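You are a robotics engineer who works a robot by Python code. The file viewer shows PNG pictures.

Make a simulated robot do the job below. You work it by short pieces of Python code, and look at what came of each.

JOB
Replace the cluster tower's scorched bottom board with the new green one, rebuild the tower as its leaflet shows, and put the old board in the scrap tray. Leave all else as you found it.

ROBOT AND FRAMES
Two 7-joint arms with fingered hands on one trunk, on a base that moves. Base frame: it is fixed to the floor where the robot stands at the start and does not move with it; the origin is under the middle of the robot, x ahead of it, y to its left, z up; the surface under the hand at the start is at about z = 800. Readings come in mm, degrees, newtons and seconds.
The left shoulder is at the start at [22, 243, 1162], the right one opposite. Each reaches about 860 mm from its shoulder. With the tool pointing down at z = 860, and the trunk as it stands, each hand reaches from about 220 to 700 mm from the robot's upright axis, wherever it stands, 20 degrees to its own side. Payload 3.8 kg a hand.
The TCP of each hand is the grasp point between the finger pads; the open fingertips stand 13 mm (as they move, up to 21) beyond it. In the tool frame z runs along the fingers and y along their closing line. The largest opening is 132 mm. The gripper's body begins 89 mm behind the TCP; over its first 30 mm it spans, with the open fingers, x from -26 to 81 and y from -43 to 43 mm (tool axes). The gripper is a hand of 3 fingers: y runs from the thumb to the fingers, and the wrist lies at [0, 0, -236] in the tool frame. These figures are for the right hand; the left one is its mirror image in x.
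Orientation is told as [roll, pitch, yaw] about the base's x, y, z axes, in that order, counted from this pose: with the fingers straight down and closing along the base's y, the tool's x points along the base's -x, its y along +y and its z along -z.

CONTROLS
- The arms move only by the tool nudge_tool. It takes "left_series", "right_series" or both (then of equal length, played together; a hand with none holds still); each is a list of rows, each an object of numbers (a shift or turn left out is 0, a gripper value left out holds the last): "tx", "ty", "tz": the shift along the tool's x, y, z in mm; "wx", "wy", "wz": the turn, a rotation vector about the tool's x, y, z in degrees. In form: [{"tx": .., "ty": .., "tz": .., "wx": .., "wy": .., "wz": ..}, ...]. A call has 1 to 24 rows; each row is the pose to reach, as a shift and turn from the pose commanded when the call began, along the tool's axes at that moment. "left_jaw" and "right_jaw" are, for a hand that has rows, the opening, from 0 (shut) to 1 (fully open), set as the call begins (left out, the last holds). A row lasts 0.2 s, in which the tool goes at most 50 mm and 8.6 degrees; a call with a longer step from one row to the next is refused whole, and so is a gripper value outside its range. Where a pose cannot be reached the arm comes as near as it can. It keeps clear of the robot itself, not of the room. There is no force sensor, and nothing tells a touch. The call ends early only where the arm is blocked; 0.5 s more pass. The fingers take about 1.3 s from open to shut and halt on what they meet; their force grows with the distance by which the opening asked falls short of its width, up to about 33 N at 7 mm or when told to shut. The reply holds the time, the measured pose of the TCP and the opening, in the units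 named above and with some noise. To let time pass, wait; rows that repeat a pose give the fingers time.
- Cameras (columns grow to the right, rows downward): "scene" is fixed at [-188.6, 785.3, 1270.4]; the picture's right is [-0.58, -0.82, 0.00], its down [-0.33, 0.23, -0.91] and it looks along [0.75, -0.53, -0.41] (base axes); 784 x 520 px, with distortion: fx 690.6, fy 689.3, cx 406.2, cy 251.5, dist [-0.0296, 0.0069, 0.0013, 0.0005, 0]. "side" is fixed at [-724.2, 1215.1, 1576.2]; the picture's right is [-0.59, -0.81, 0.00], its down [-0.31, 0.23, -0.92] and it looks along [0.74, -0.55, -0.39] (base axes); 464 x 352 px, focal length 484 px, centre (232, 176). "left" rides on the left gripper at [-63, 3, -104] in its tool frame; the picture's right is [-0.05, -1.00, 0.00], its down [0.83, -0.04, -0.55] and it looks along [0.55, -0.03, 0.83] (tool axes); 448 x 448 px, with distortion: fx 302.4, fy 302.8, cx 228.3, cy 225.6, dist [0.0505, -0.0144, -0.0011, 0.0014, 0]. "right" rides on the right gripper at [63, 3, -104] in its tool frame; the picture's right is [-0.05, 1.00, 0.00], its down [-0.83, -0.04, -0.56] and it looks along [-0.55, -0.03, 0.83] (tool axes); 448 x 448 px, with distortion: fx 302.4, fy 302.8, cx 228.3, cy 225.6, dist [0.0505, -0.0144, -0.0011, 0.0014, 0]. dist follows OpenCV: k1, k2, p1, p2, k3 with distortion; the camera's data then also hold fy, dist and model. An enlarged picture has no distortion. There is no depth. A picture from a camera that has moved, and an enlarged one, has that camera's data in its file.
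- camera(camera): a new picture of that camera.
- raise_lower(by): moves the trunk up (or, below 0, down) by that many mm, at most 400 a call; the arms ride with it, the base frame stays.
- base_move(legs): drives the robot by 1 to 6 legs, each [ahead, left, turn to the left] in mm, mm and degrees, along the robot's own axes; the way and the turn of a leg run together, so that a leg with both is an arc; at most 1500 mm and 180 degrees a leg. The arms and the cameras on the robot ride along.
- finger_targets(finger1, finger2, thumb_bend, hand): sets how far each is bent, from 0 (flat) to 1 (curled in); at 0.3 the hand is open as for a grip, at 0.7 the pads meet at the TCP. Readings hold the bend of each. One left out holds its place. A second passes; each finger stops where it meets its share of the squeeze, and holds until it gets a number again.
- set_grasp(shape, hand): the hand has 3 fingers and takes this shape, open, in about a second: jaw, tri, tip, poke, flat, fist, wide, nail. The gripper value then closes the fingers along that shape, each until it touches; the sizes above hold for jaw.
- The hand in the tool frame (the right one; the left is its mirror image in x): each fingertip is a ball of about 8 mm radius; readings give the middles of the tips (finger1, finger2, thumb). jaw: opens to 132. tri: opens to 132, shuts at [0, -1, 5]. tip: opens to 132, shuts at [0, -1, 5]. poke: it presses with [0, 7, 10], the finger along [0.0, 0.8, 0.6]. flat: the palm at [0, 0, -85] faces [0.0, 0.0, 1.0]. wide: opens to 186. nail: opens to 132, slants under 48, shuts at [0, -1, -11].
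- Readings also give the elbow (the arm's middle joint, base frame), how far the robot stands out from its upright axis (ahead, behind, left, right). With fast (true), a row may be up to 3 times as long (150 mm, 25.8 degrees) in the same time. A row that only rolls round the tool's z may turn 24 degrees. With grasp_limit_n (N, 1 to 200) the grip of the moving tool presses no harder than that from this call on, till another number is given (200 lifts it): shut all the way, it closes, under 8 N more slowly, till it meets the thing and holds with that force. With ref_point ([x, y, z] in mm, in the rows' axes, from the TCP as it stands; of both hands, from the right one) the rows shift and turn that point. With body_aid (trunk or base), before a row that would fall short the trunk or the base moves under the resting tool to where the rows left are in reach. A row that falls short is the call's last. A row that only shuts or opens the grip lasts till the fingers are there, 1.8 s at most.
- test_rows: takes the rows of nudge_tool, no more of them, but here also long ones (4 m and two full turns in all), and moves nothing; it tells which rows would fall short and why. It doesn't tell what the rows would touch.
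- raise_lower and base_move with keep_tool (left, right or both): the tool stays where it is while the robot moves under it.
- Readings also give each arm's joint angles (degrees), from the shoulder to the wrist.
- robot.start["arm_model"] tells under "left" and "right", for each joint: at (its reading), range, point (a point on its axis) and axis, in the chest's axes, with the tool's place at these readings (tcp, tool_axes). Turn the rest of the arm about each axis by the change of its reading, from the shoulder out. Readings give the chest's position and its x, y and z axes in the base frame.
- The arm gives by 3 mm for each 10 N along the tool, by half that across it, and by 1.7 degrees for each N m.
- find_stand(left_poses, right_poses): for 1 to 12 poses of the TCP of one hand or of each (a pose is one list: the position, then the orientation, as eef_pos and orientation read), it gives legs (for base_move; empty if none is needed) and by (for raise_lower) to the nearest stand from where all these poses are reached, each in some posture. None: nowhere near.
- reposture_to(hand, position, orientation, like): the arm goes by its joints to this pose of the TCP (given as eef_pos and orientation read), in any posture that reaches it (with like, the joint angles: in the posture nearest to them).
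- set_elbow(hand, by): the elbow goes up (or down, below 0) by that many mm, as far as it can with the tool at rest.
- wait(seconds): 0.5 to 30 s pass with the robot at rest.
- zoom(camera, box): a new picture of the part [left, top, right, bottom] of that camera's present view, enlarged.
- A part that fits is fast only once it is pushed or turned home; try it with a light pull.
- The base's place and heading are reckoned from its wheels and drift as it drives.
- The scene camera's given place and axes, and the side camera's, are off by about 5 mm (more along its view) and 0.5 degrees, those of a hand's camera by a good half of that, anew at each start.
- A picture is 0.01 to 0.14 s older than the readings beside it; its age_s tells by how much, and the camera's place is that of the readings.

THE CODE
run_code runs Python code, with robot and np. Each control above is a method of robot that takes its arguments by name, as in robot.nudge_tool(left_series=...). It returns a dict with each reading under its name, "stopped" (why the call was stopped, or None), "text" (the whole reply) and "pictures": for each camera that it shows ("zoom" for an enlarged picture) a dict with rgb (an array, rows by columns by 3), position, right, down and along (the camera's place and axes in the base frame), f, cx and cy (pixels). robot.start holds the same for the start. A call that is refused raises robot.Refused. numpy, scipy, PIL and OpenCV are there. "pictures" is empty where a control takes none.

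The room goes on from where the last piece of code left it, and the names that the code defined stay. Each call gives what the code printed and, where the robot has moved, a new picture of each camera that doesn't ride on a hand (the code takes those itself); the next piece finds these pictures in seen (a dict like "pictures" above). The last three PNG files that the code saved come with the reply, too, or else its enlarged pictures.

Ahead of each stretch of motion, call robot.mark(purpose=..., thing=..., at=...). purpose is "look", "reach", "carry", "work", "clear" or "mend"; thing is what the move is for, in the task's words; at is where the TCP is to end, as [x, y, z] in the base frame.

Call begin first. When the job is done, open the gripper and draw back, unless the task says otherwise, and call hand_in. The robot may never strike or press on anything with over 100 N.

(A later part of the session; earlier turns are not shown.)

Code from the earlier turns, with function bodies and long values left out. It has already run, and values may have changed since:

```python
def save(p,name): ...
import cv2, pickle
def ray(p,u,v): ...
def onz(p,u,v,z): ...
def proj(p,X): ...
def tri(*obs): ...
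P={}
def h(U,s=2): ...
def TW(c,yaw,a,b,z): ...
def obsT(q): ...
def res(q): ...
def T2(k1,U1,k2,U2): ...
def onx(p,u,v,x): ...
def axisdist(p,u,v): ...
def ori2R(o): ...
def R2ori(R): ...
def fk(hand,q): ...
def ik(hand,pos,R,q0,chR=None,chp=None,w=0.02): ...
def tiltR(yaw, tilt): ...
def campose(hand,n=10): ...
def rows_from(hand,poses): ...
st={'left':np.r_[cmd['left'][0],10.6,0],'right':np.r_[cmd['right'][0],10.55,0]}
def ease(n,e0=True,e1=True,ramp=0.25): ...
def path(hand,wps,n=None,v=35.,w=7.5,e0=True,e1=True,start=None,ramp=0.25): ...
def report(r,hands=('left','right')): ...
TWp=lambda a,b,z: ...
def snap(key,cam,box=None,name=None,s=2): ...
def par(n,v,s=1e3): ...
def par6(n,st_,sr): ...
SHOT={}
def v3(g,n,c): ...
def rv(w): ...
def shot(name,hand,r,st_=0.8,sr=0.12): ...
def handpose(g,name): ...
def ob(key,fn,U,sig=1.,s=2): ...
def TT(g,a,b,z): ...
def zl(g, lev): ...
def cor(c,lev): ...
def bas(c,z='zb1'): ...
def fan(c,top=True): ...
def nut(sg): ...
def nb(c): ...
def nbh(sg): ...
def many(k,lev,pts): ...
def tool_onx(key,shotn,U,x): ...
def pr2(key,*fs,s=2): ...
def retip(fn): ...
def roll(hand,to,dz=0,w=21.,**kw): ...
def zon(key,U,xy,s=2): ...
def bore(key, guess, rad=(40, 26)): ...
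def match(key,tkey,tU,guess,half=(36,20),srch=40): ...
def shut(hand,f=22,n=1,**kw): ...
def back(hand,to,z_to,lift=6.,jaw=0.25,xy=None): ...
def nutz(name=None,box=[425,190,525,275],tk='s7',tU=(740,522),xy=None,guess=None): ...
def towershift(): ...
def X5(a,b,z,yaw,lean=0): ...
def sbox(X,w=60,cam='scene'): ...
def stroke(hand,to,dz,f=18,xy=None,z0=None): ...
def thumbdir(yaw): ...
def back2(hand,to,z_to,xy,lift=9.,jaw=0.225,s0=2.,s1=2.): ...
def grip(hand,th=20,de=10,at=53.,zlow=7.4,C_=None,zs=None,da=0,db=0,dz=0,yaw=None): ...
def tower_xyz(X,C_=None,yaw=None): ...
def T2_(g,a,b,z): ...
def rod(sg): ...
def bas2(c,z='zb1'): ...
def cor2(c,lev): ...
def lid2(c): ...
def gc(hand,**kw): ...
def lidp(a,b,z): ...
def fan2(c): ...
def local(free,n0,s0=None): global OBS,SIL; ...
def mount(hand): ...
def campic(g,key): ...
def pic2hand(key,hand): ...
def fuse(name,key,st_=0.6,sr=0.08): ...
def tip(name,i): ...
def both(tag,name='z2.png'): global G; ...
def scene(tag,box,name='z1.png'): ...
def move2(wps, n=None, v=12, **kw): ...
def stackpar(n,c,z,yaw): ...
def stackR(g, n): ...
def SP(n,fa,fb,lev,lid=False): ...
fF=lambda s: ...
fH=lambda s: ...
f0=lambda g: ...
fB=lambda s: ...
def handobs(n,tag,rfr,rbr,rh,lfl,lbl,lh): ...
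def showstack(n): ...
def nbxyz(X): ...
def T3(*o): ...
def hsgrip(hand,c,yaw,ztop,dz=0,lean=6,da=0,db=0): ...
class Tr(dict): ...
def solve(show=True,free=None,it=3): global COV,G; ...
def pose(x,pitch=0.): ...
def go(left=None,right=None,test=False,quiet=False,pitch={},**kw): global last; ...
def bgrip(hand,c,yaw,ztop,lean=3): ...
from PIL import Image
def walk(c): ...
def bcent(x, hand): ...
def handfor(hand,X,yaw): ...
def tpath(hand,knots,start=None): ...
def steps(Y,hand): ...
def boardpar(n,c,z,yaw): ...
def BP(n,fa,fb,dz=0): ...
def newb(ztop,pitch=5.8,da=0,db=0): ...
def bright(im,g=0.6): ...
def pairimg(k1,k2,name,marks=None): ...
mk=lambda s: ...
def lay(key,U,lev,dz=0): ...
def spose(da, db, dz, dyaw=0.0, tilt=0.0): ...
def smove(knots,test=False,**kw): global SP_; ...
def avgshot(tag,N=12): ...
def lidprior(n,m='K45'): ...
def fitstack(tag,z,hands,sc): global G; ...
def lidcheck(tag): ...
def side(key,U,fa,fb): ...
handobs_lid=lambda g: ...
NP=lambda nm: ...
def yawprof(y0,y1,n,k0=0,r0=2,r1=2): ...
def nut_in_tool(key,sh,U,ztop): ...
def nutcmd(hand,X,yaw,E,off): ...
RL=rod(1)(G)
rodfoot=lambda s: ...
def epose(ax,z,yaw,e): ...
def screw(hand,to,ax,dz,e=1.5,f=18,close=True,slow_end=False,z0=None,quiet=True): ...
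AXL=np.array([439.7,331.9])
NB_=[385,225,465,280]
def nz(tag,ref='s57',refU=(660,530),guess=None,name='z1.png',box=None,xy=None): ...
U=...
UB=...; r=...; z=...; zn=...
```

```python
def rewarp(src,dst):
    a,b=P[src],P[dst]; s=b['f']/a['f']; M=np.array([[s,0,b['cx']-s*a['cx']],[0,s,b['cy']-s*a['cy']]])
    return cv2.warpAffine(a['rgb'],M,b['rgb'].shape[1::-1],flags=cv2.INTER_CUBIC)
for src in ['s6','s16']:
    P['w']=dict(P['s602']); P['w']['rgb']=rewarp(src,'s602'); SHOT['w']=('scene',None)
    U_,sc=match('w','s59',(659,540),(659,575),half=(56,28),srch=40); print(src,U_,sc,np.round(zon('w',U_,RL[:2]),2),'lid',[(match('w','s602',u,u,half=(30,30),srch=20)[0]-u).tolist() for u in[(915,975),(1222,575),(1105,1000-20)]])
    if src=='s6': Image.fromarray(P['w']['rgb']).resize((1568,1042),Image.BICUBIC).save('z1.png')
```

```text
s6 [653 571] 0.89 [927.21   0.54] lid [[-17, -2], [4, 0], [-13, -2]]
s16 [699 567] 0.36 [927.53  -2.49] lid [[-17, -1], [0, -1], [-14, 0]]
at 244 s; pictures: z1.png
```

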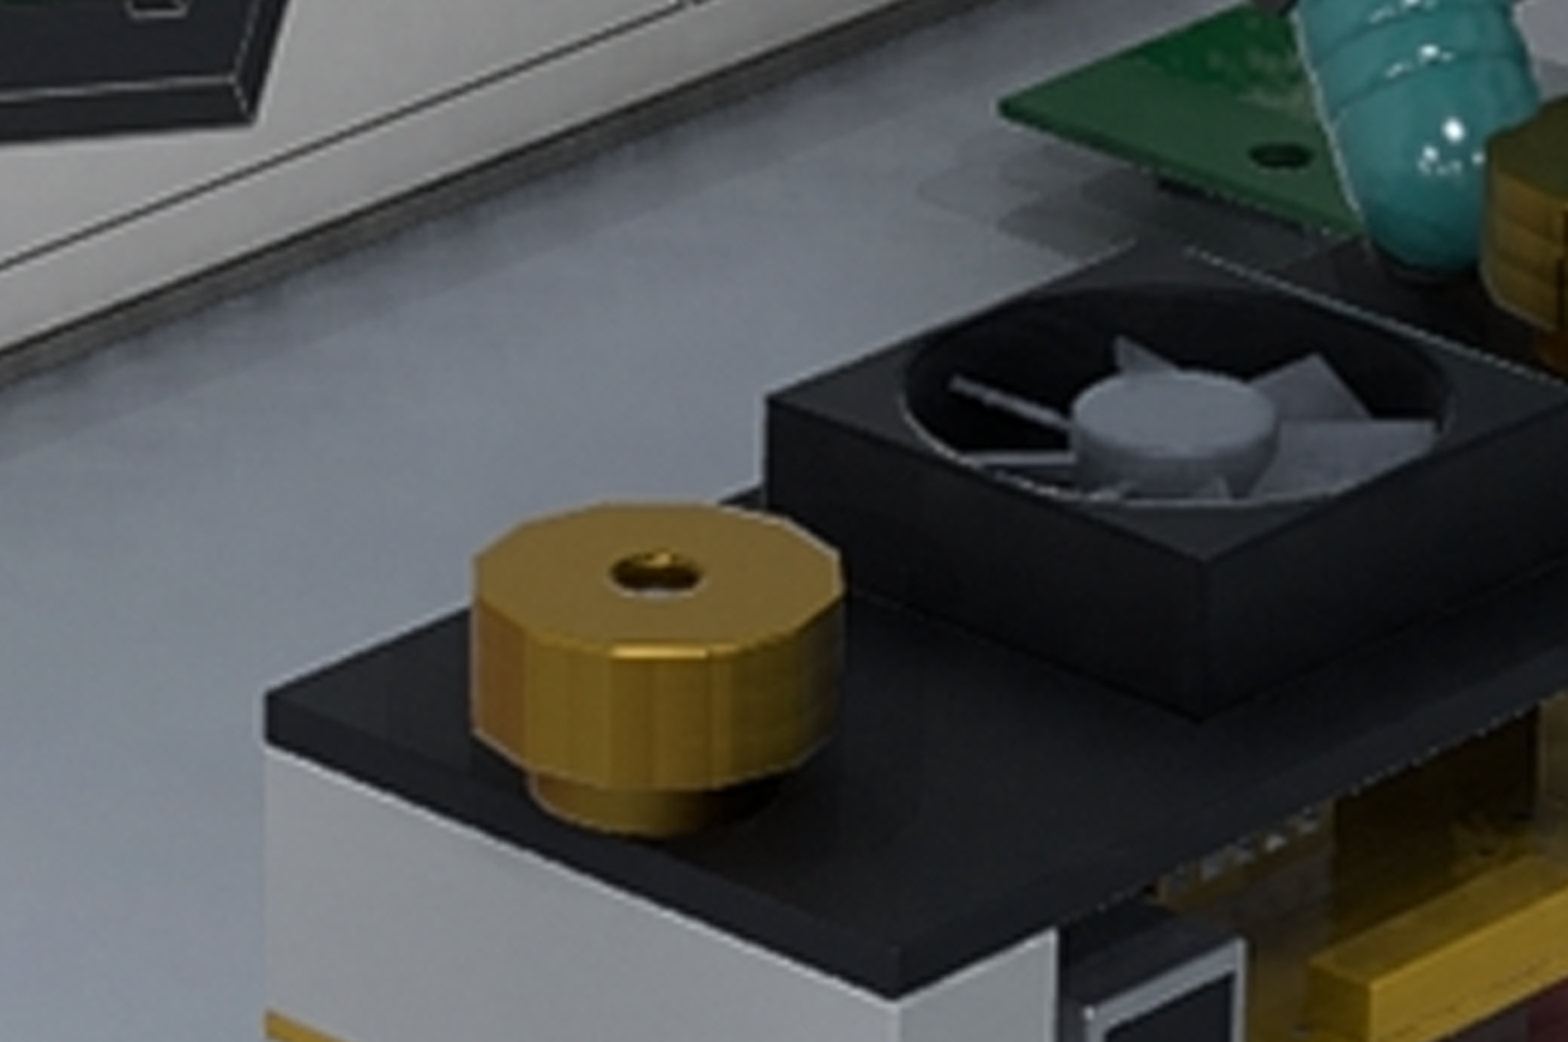

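```python
def nutangle(key):
    # orientation of the 12-gon (mod 30 deg) from its outline in the enlarged hand picture
    im=P[key]['rgb'].astype(float); m=((im[...,0]-im[...,2])>38)&(im[...,0]>im[...,1]); 
    g=cv2.GaussianBlur(im.mean(2),(0,0),1.2); hs=(im[...,0]-im[...,2])
    ys,xs=np.nonzero(m); return m
def basemove(ref):
    snap('tmp3','scene',[370,280,530,371]); SHOT['tmp3']=('scene',None)
    if ref not in P: P[ref]=P['tmp3']; SHOT[ref]=('scene',None); return
    out=[]
    for fn in [bas2('bl'),bas2('fl'),bas2('fr')]:
        u=tuple(int(v) for v in pr2(ref,fn)[0]); U_,sc=match('tmp3',ref,u,u,half=(34,34),srch=45); out.append((U_-u).tolist()+[sc])
    return out
basemove('base0'); print(basemove('base0'))
r=screw('left',172,AXL,-0.02,e=1.6,f=16)
snap('l61a','left',[168,155,288,275])
r=screw('left',72,AXL,-0.3,e=1.6,f=16,close=False)
snap('l61b','left',[168,155,288,275]); pairimg('l61a','l61b','z2.png'); print(basemove('base0')); report(r,['left'])
scene('61',NB_)
```

```text
Traceback (most recent call last):
  File "code128", line 13, in <module>
    basemove('base0'); print(basemove('base0'))
                             ~~~~~~~~^^^^^^^^^
  File "code128", line 11, in basemove
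    u=tuple(int(v) for v in pr2(ref,fn)[0]); U_,sc=match('tmp3',ref,u,u,half=(34,34),srch=45); out.append((U_-u).tolist()+[sc])
                                                   ~~~~~^^^^^^^^^^^^^^^^^^^^^^^^^^^^^^^^^^^^^
  File "code27", line 15, in match
    m=cv2.matchTemplate(S,T,cv2.TM_CCOEFF_NORMED); _,mx,_,l=cv2.minMaxLoc(m)
cv2.error: OpenCV(4.12.0) /io/opencv/modules/imgproc/src/templmatch.cpp:1179: error: (-215:Assertion failed) _img.size().height <= _templ.size().height && _img.size().width <= _templ.size().width in function 'matchTemplate'
at 244 s; pictures: 450_zoom.png, 451_zoom.png
```

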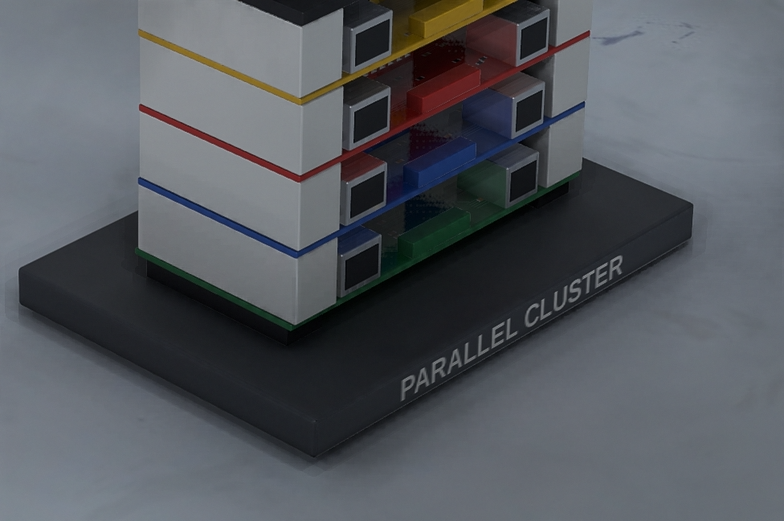

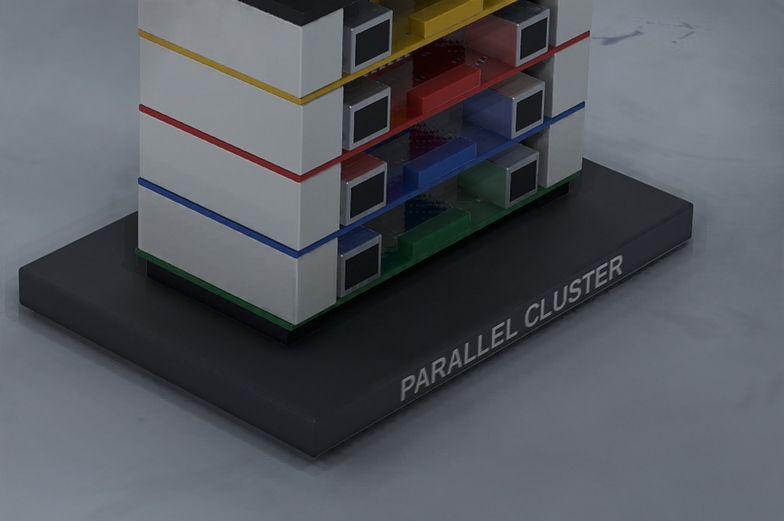

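```python
def basemove(ref):
    snap('tmp3','scene',[355,265,535,385]); SHOT['tmp3']=('scene',None)
    if ref not in P: P[ref]=P['tmp3']; SHOT[ref]=('scene',None); return
    out=[]
    for fn in [bas2('bl'),bas2('fl'),bas2('fr')]:
        u=tuple(int(v) for v in pr2(ref,fn)[0]); U_,sc=match('tmp3',ref,u,u,half=(34,34),srch=45); out.append((U_-u).tolist()+[sc])
    return out
basemove('base1'); print(basemove('base1'))
r=screw('left',72,AXL,-0.3,e=1.6,f=16)
snap('l61b','left',[168,155,288,275]); pairimg('l60z','l61b','z2.png'); print(basemove('base1')); report(r,['left'])
scene('61',NB_)
```

```text
[[0, 0, 1.0], [0, 0, 0.85], [0, 0, 1.0]]
[[0, 0, 1.0], [0, 0, 0.82], [0, 0, 1.0]]
left cmd [441.2 331.4 926.5  72.    0. ] err [1.  0.8 0.2] [-0.1  0.1 -0.2] w 16.3 q [96, 47, -77, 110, -89, 85, 55] tips [[-11.5, 14.8, 5.0], [11.8, 16.4, 4.1], [-0.3, -16.3, 4.9]]
t 247.4 stopped None
at 247 s; pictures: scene, side, z2.png, z1.png
```

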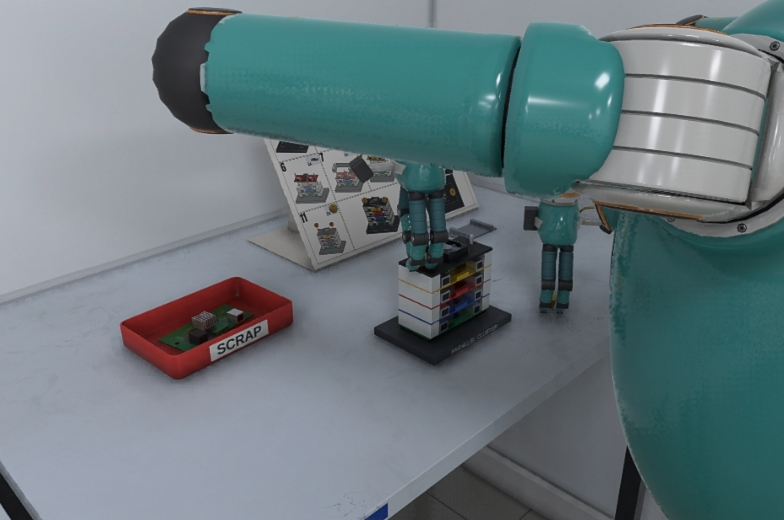

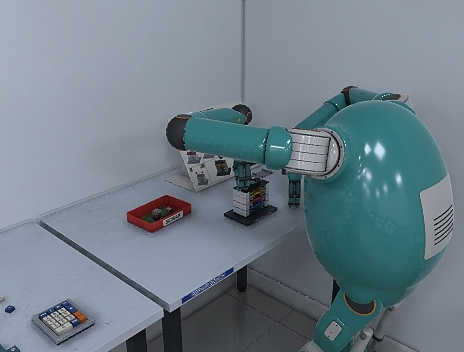

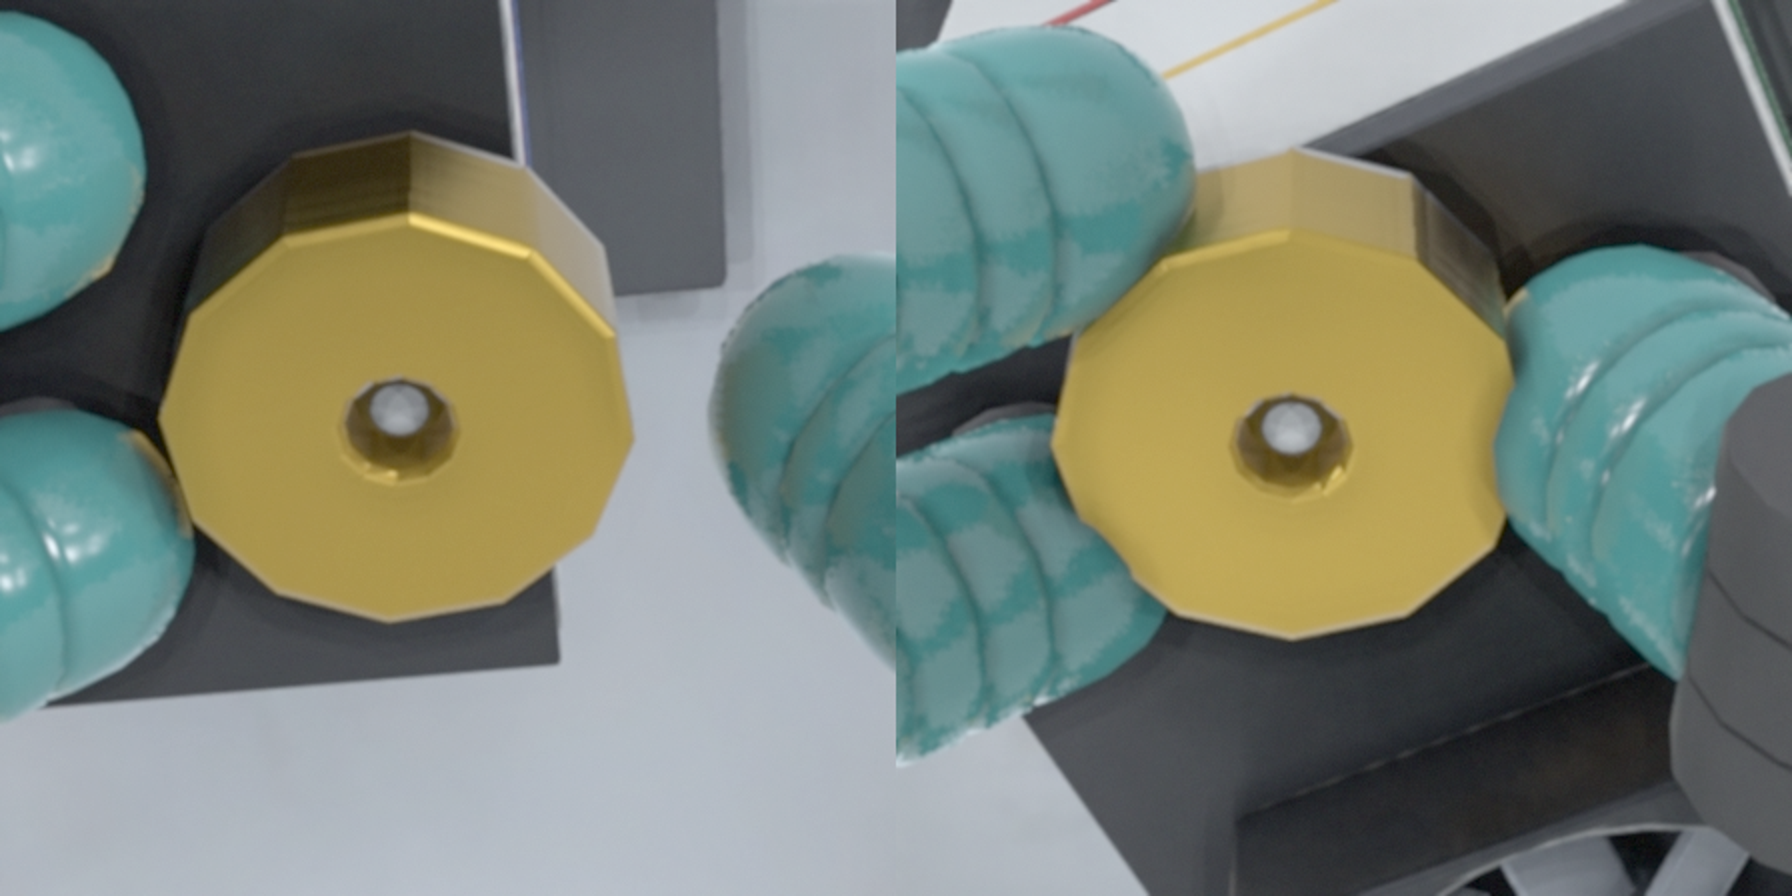

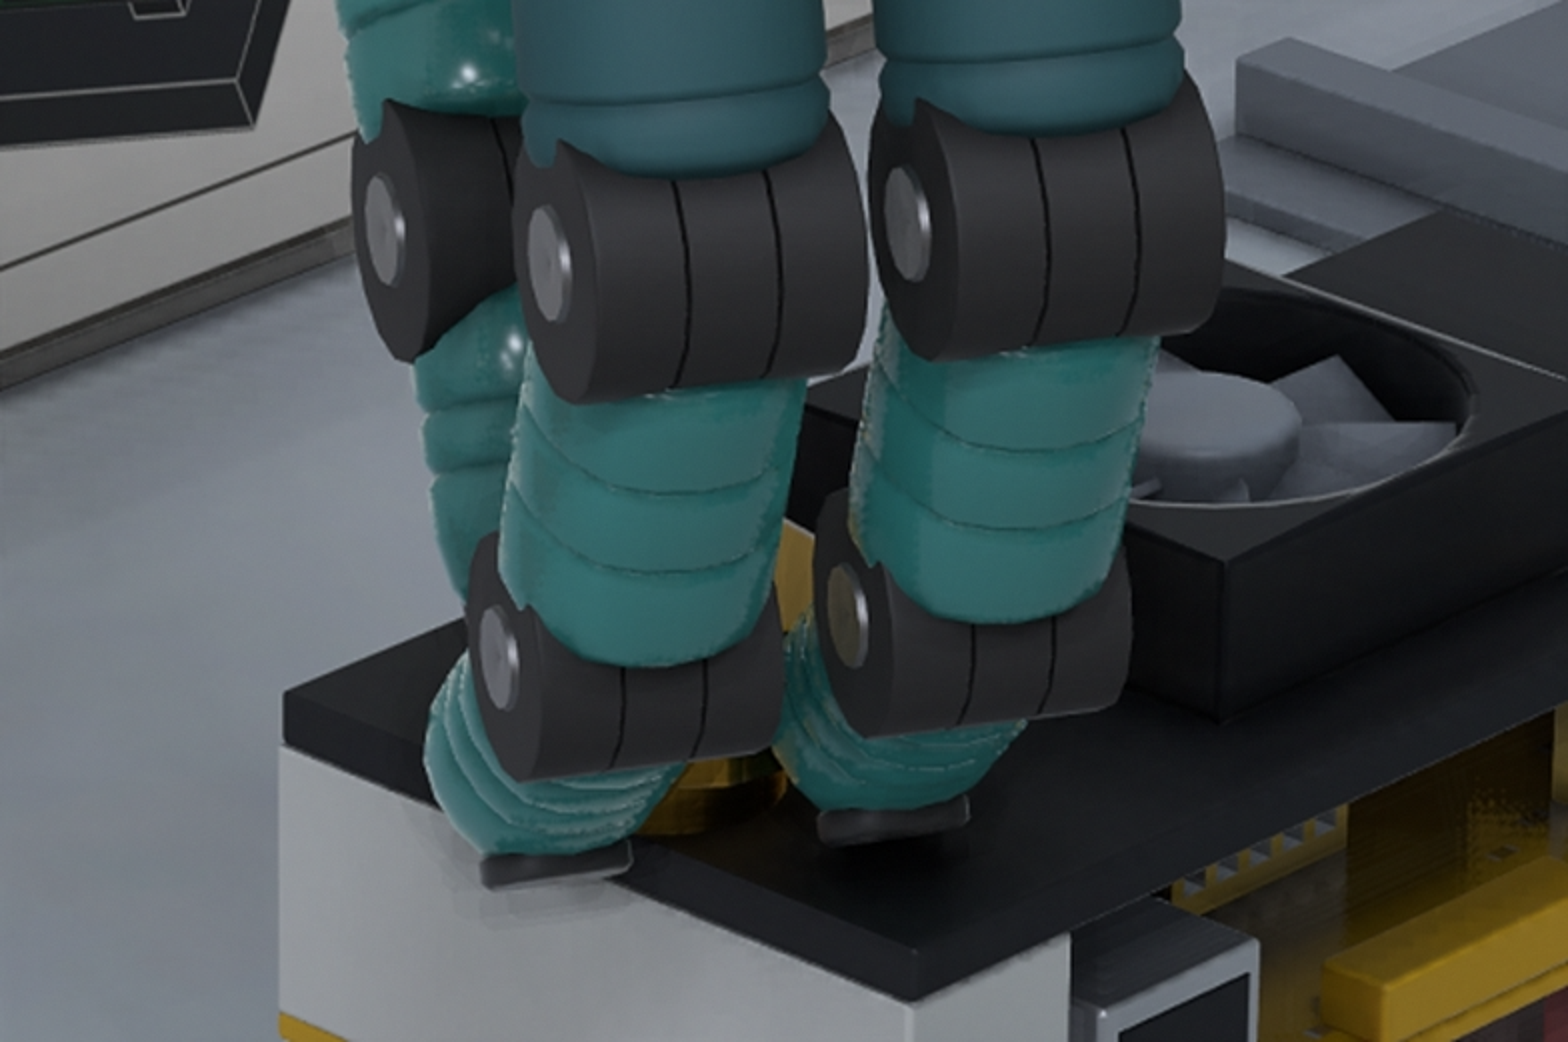

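```python
from scipy.optimize import least_squares
def nutphase(key,cx0=None):
    im=P[key]['rgb'].astype(float); c=(im[...,0]-im[...,2])/(im[...,0]+im[...,2]+20); m=(c>0.25)&(im[...,0]>im[...,1])
    ys,xs=np.nonzero(m[150:330]); cx=xs.mean() if cx0 is None else cx0
    X_=np.arange(int(cx-48),int(cx+62)) if key.startswith('l') else np.arange(int(cx-62),int(cx+48))
    Y_=np.array([np.nonzero(m[:345,x])[0].max() for x in X_],float)
    def model(p,ph):
        a=np.radians(ph+30*np.arange(-3,4)); vx=p[0]+119*np.sin(a); vy=p[1]+97*np.cos(a); return np.interp(X_,vx,vy)
    best=min((least_squares(lambda p:model(p,p[2])-Y_,[cx,Y_.max()-97,ph],loss='soft_l1') for ph in(-12,-6,0,6,12)),key=lambda r:r.cost)
    return round((best.x[2]+15)%30-15,1),round(best.cost,1)
print([nutphase(k) for k in('l57z','l58z','l59z','l60z','l61b')])
def tighten(hand,ax,ref,key0,steps_=6,da=14,f=16,e=1.6):
    ph0=nutphase(key0)[0]; c=hand[0]
    for i in range(steps_):
        r=screw(hand,st[hand][3]-da,ax,-0.03,e=e,f=f,close=False)
        snap(c+'tz',hand,[168,155,288,275]); ph,cost=nutphase(c+'tz'); bm=basemove(ref); slip=(ph-ph0+10)%30-10; ph0=ph
        print('yaw',st[hand][3],'phase',ph,cost,'slip',round(slip,1),bm,r['stopped'])
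        if r['stopped'] or abs(slip)>4 or max(abs(v) for b in bm for v in b[:2])>3: break
tighten('left',AXL,'base1','l61b',steps_=5)
pairimg('l61b','ltz','z2.png'); scene('62',NB_)
```

```text
[(np.float64(-13.3), np.float64(4.4)), (np.float64(-11.6), np.float64(9.4)), (np.float64(-5.8), np.float64(4.8)), (np.float64(-2.9), np.float64(4.9)), (np.float64(-0.6), np.float64(6.8))]
yaw 58.0 phase 0.5 4.7 slip 1.1 [[0, 0, 1.0], [0, 0, 0.82], [0, 0, 1.0]] None
yaw 44.0 phase 1.6 4.9 slip 1.1 [[0, 0, 1.0], [0, 0, 0.81], [0, 0, 1.0]] None
yaw 30.0 phase 4.7 4.6 slip 3.1 [[0, 0, 1.0], [0, 0, 0.81], [0, 0, 1.0]] None
yaw 16.0 phase 8.7 5.1 slip 4.0 [[0, 0, 1.0], [0, 0, 0.82], [0, 0, 1.0]] None
yaw 2.0 phase 10.1 9.3 slip 1.4 [[0, 0, 1.0], [0, 0, 0.82], [0, 0, 1.0]] None
at 251 s; pictures: scene, side, z2.png, z1.png
```

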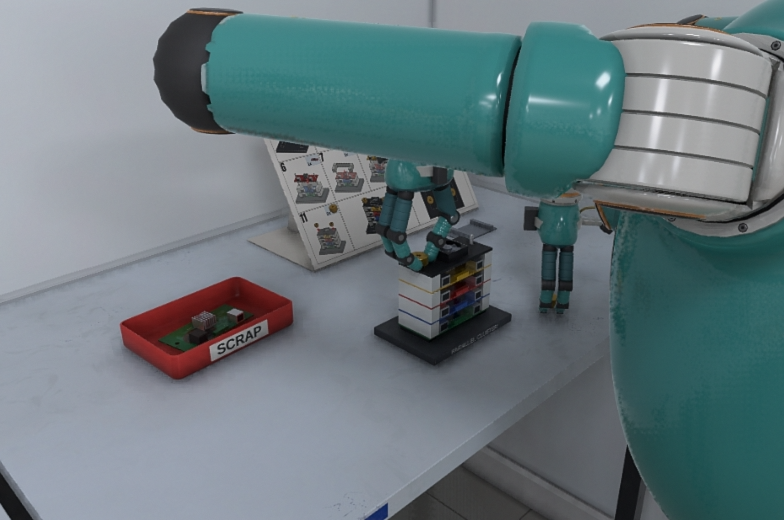

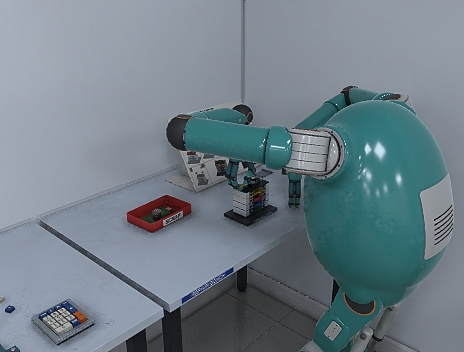

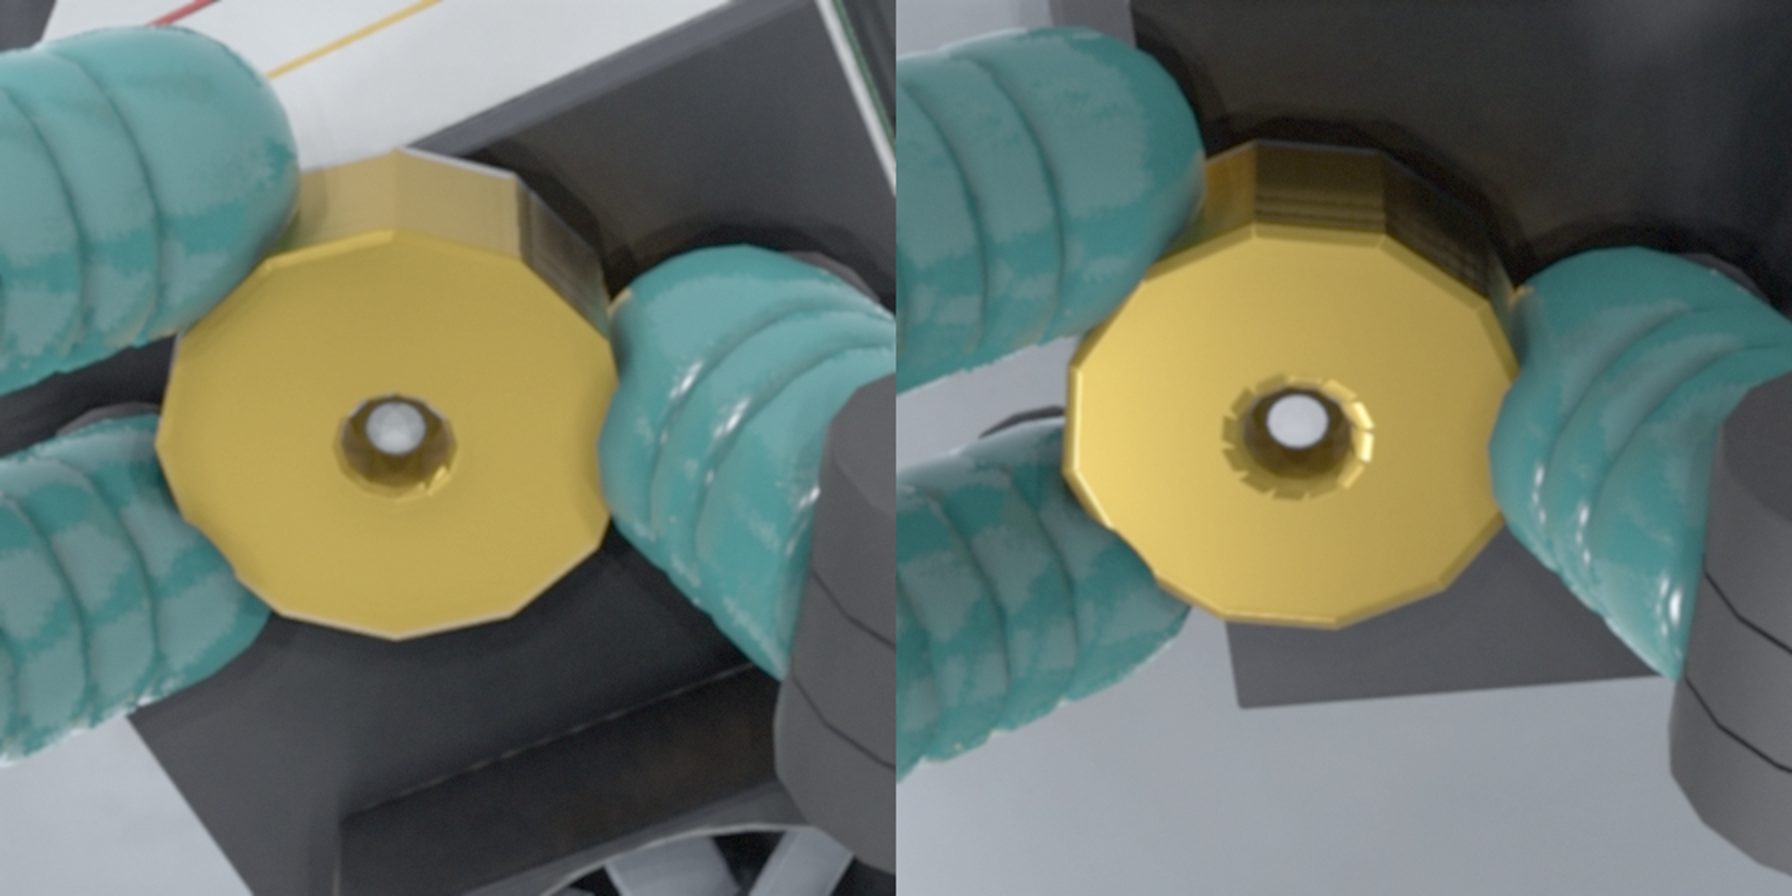

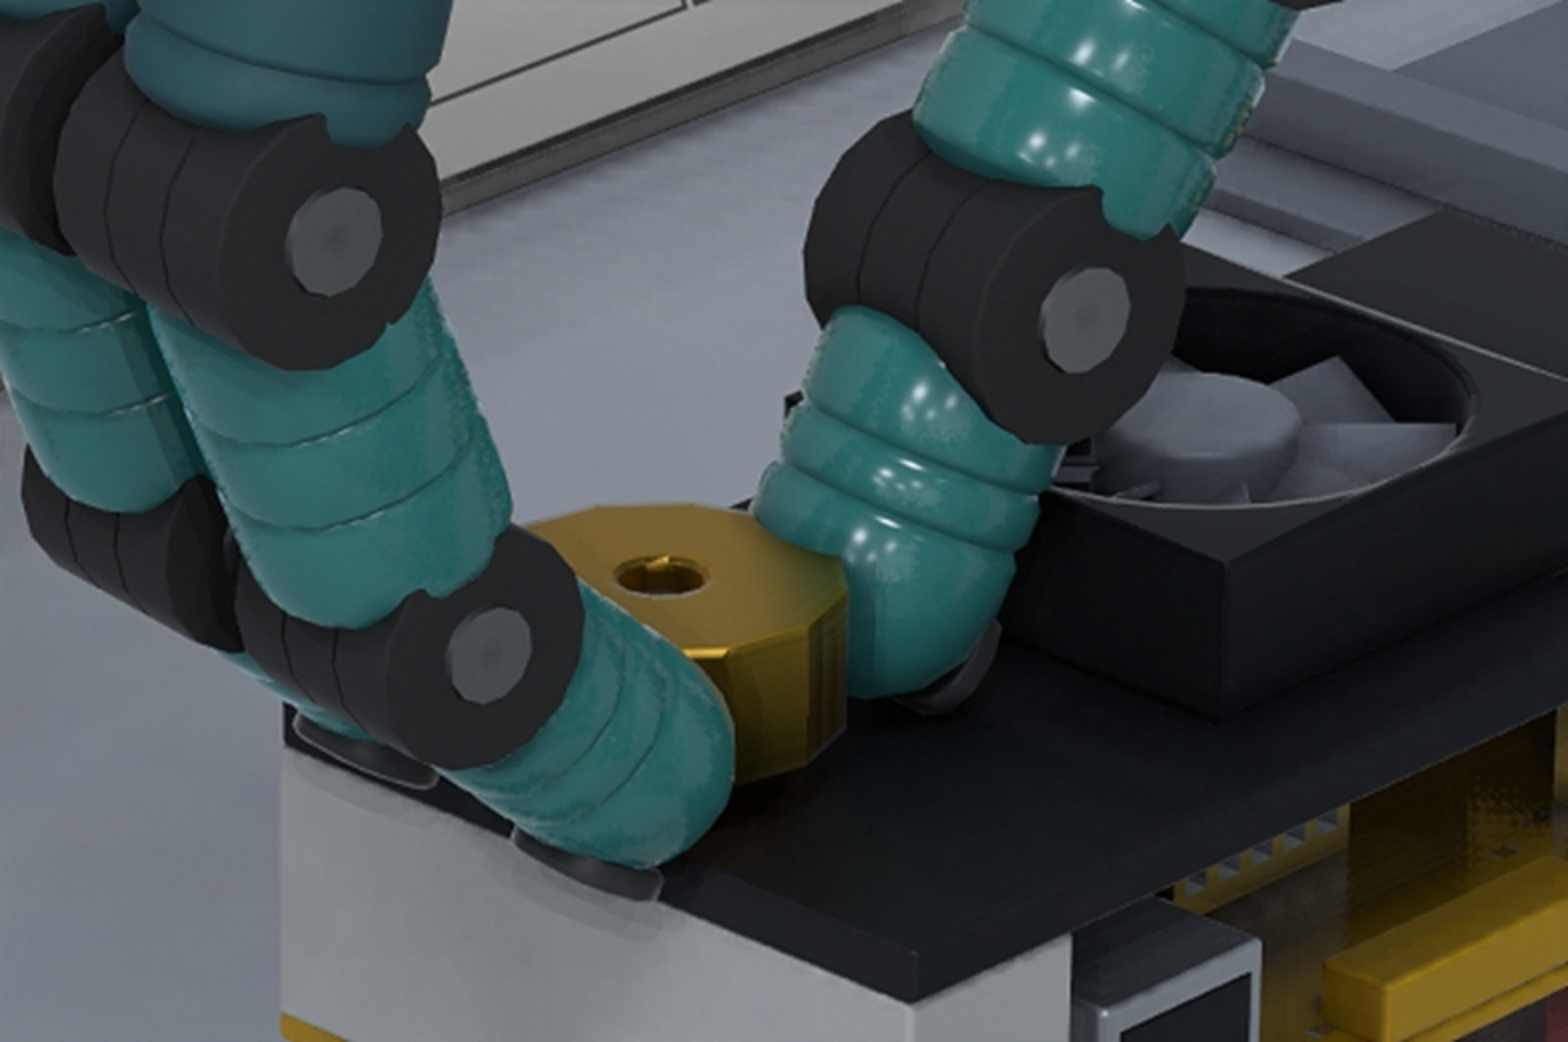

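```python
P['l62']=P['ltz']
tighten('left',AXL,'base1','l62',steps_=4)
pairimg('l62','ltz','z2.png'); z,UB,sc=nz('63',ref='s59',refU=(659,540),guess=(660,575))
```

```text
yaw -12.0 phase 9.7 4.9 slip -0.4 [[0, 0, 1.0], [0, 0, 0.81], [0, 0, 1.0]] None
yaw -26.0 phase 10.2 76.9 slip 0.5 [[0, 0, 1.0], [0, 0, 0.84], [0, 0, 1.0]] None
yaw -40.0 phase 11.7 9.1 slip 1.5 [[0, 0, 1.0], [0, 0, 0.83], [0, 0, 1.0]] None
yaw -54.0 phase 12.3 11.4 slip 0.6 [[0, 0, 1.0], [0, 0, 0.83], [0, 0, 1.0]] None
63 bore [661 577] 0.94 z 926.78 lat 0.01
at 254 s; pictures: scene, side, z2.png, z1.png
```

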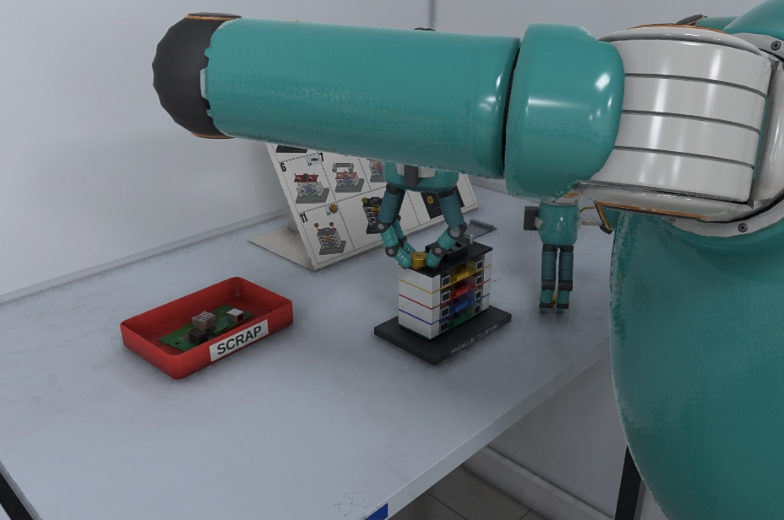

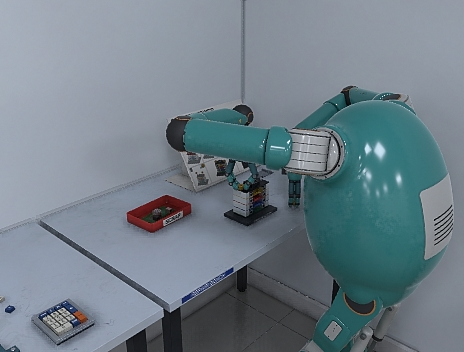

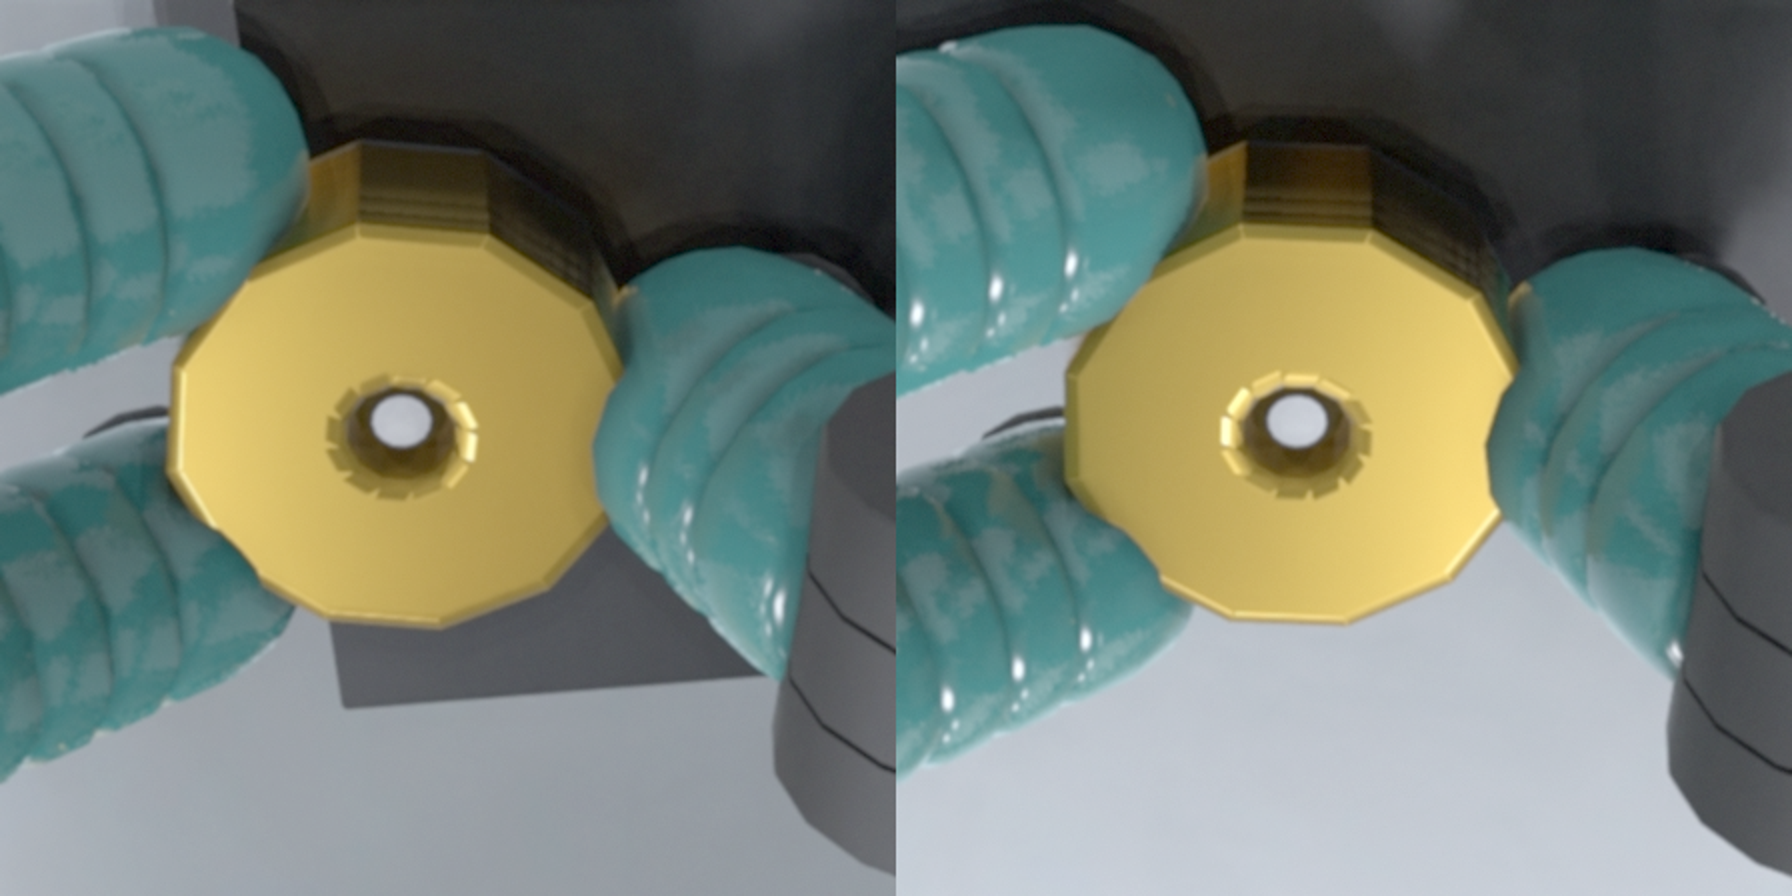

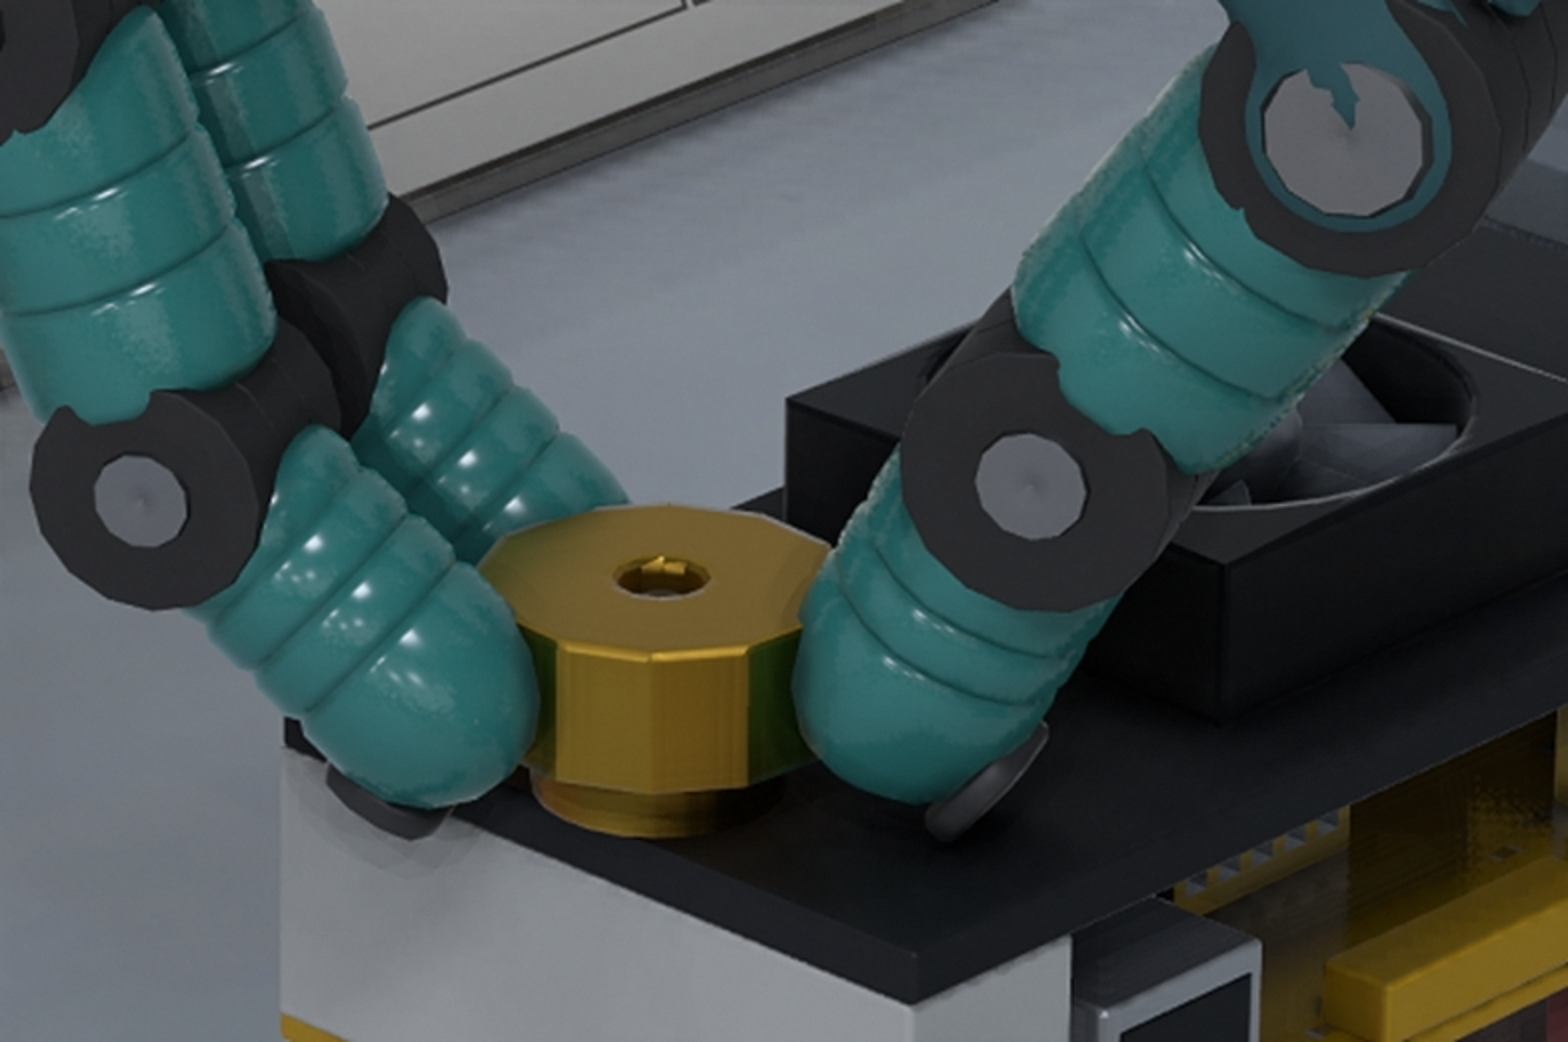

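```python
P['l63']=P['ltz']
tighten('left',AXL,'base1','l63',steps_=5,da=18)
pairimg('l63','ltz','z2.png'); scene('64',NB_); print([(match('s64','s602',u,u,half=(30,30),srch=20)[0]-u).tolist() for u in[(915,975),(1222,700)]])
```

```text
yaw -72.0 phase 13.6 10.3 slip 1.3 [[0, 0, 1.0], [0, 0, 0.83], [0, 0, 1.0]] None
yaw -90.0 phase -13.1 6.9 slip 3.3 [[0, 0, 1.0], [0, 0, 0.83], [0, 0, 1.0]] None
yaw -108.0 phase -10.6 9.0 slip 2.5 [[0, 0, 1.0], [0, 0, 0.83], [0, 0, 1.0]] None
yaw -126.0 phase -7.5 19.2 slip 3.1 [[0, 0, 1.0], [0, 0, 0.83], [0, 0, 1.0]] None
yaw -144.0 phase -4.2 44.5 slip 3.3 [[0, 0, 1.0], [0, 0, 0.82], [0, 0, 1.0]] None
[[3, 5], [2, 4]]
at 259 s; pictures: scene, side, z2.png, z1.png
```

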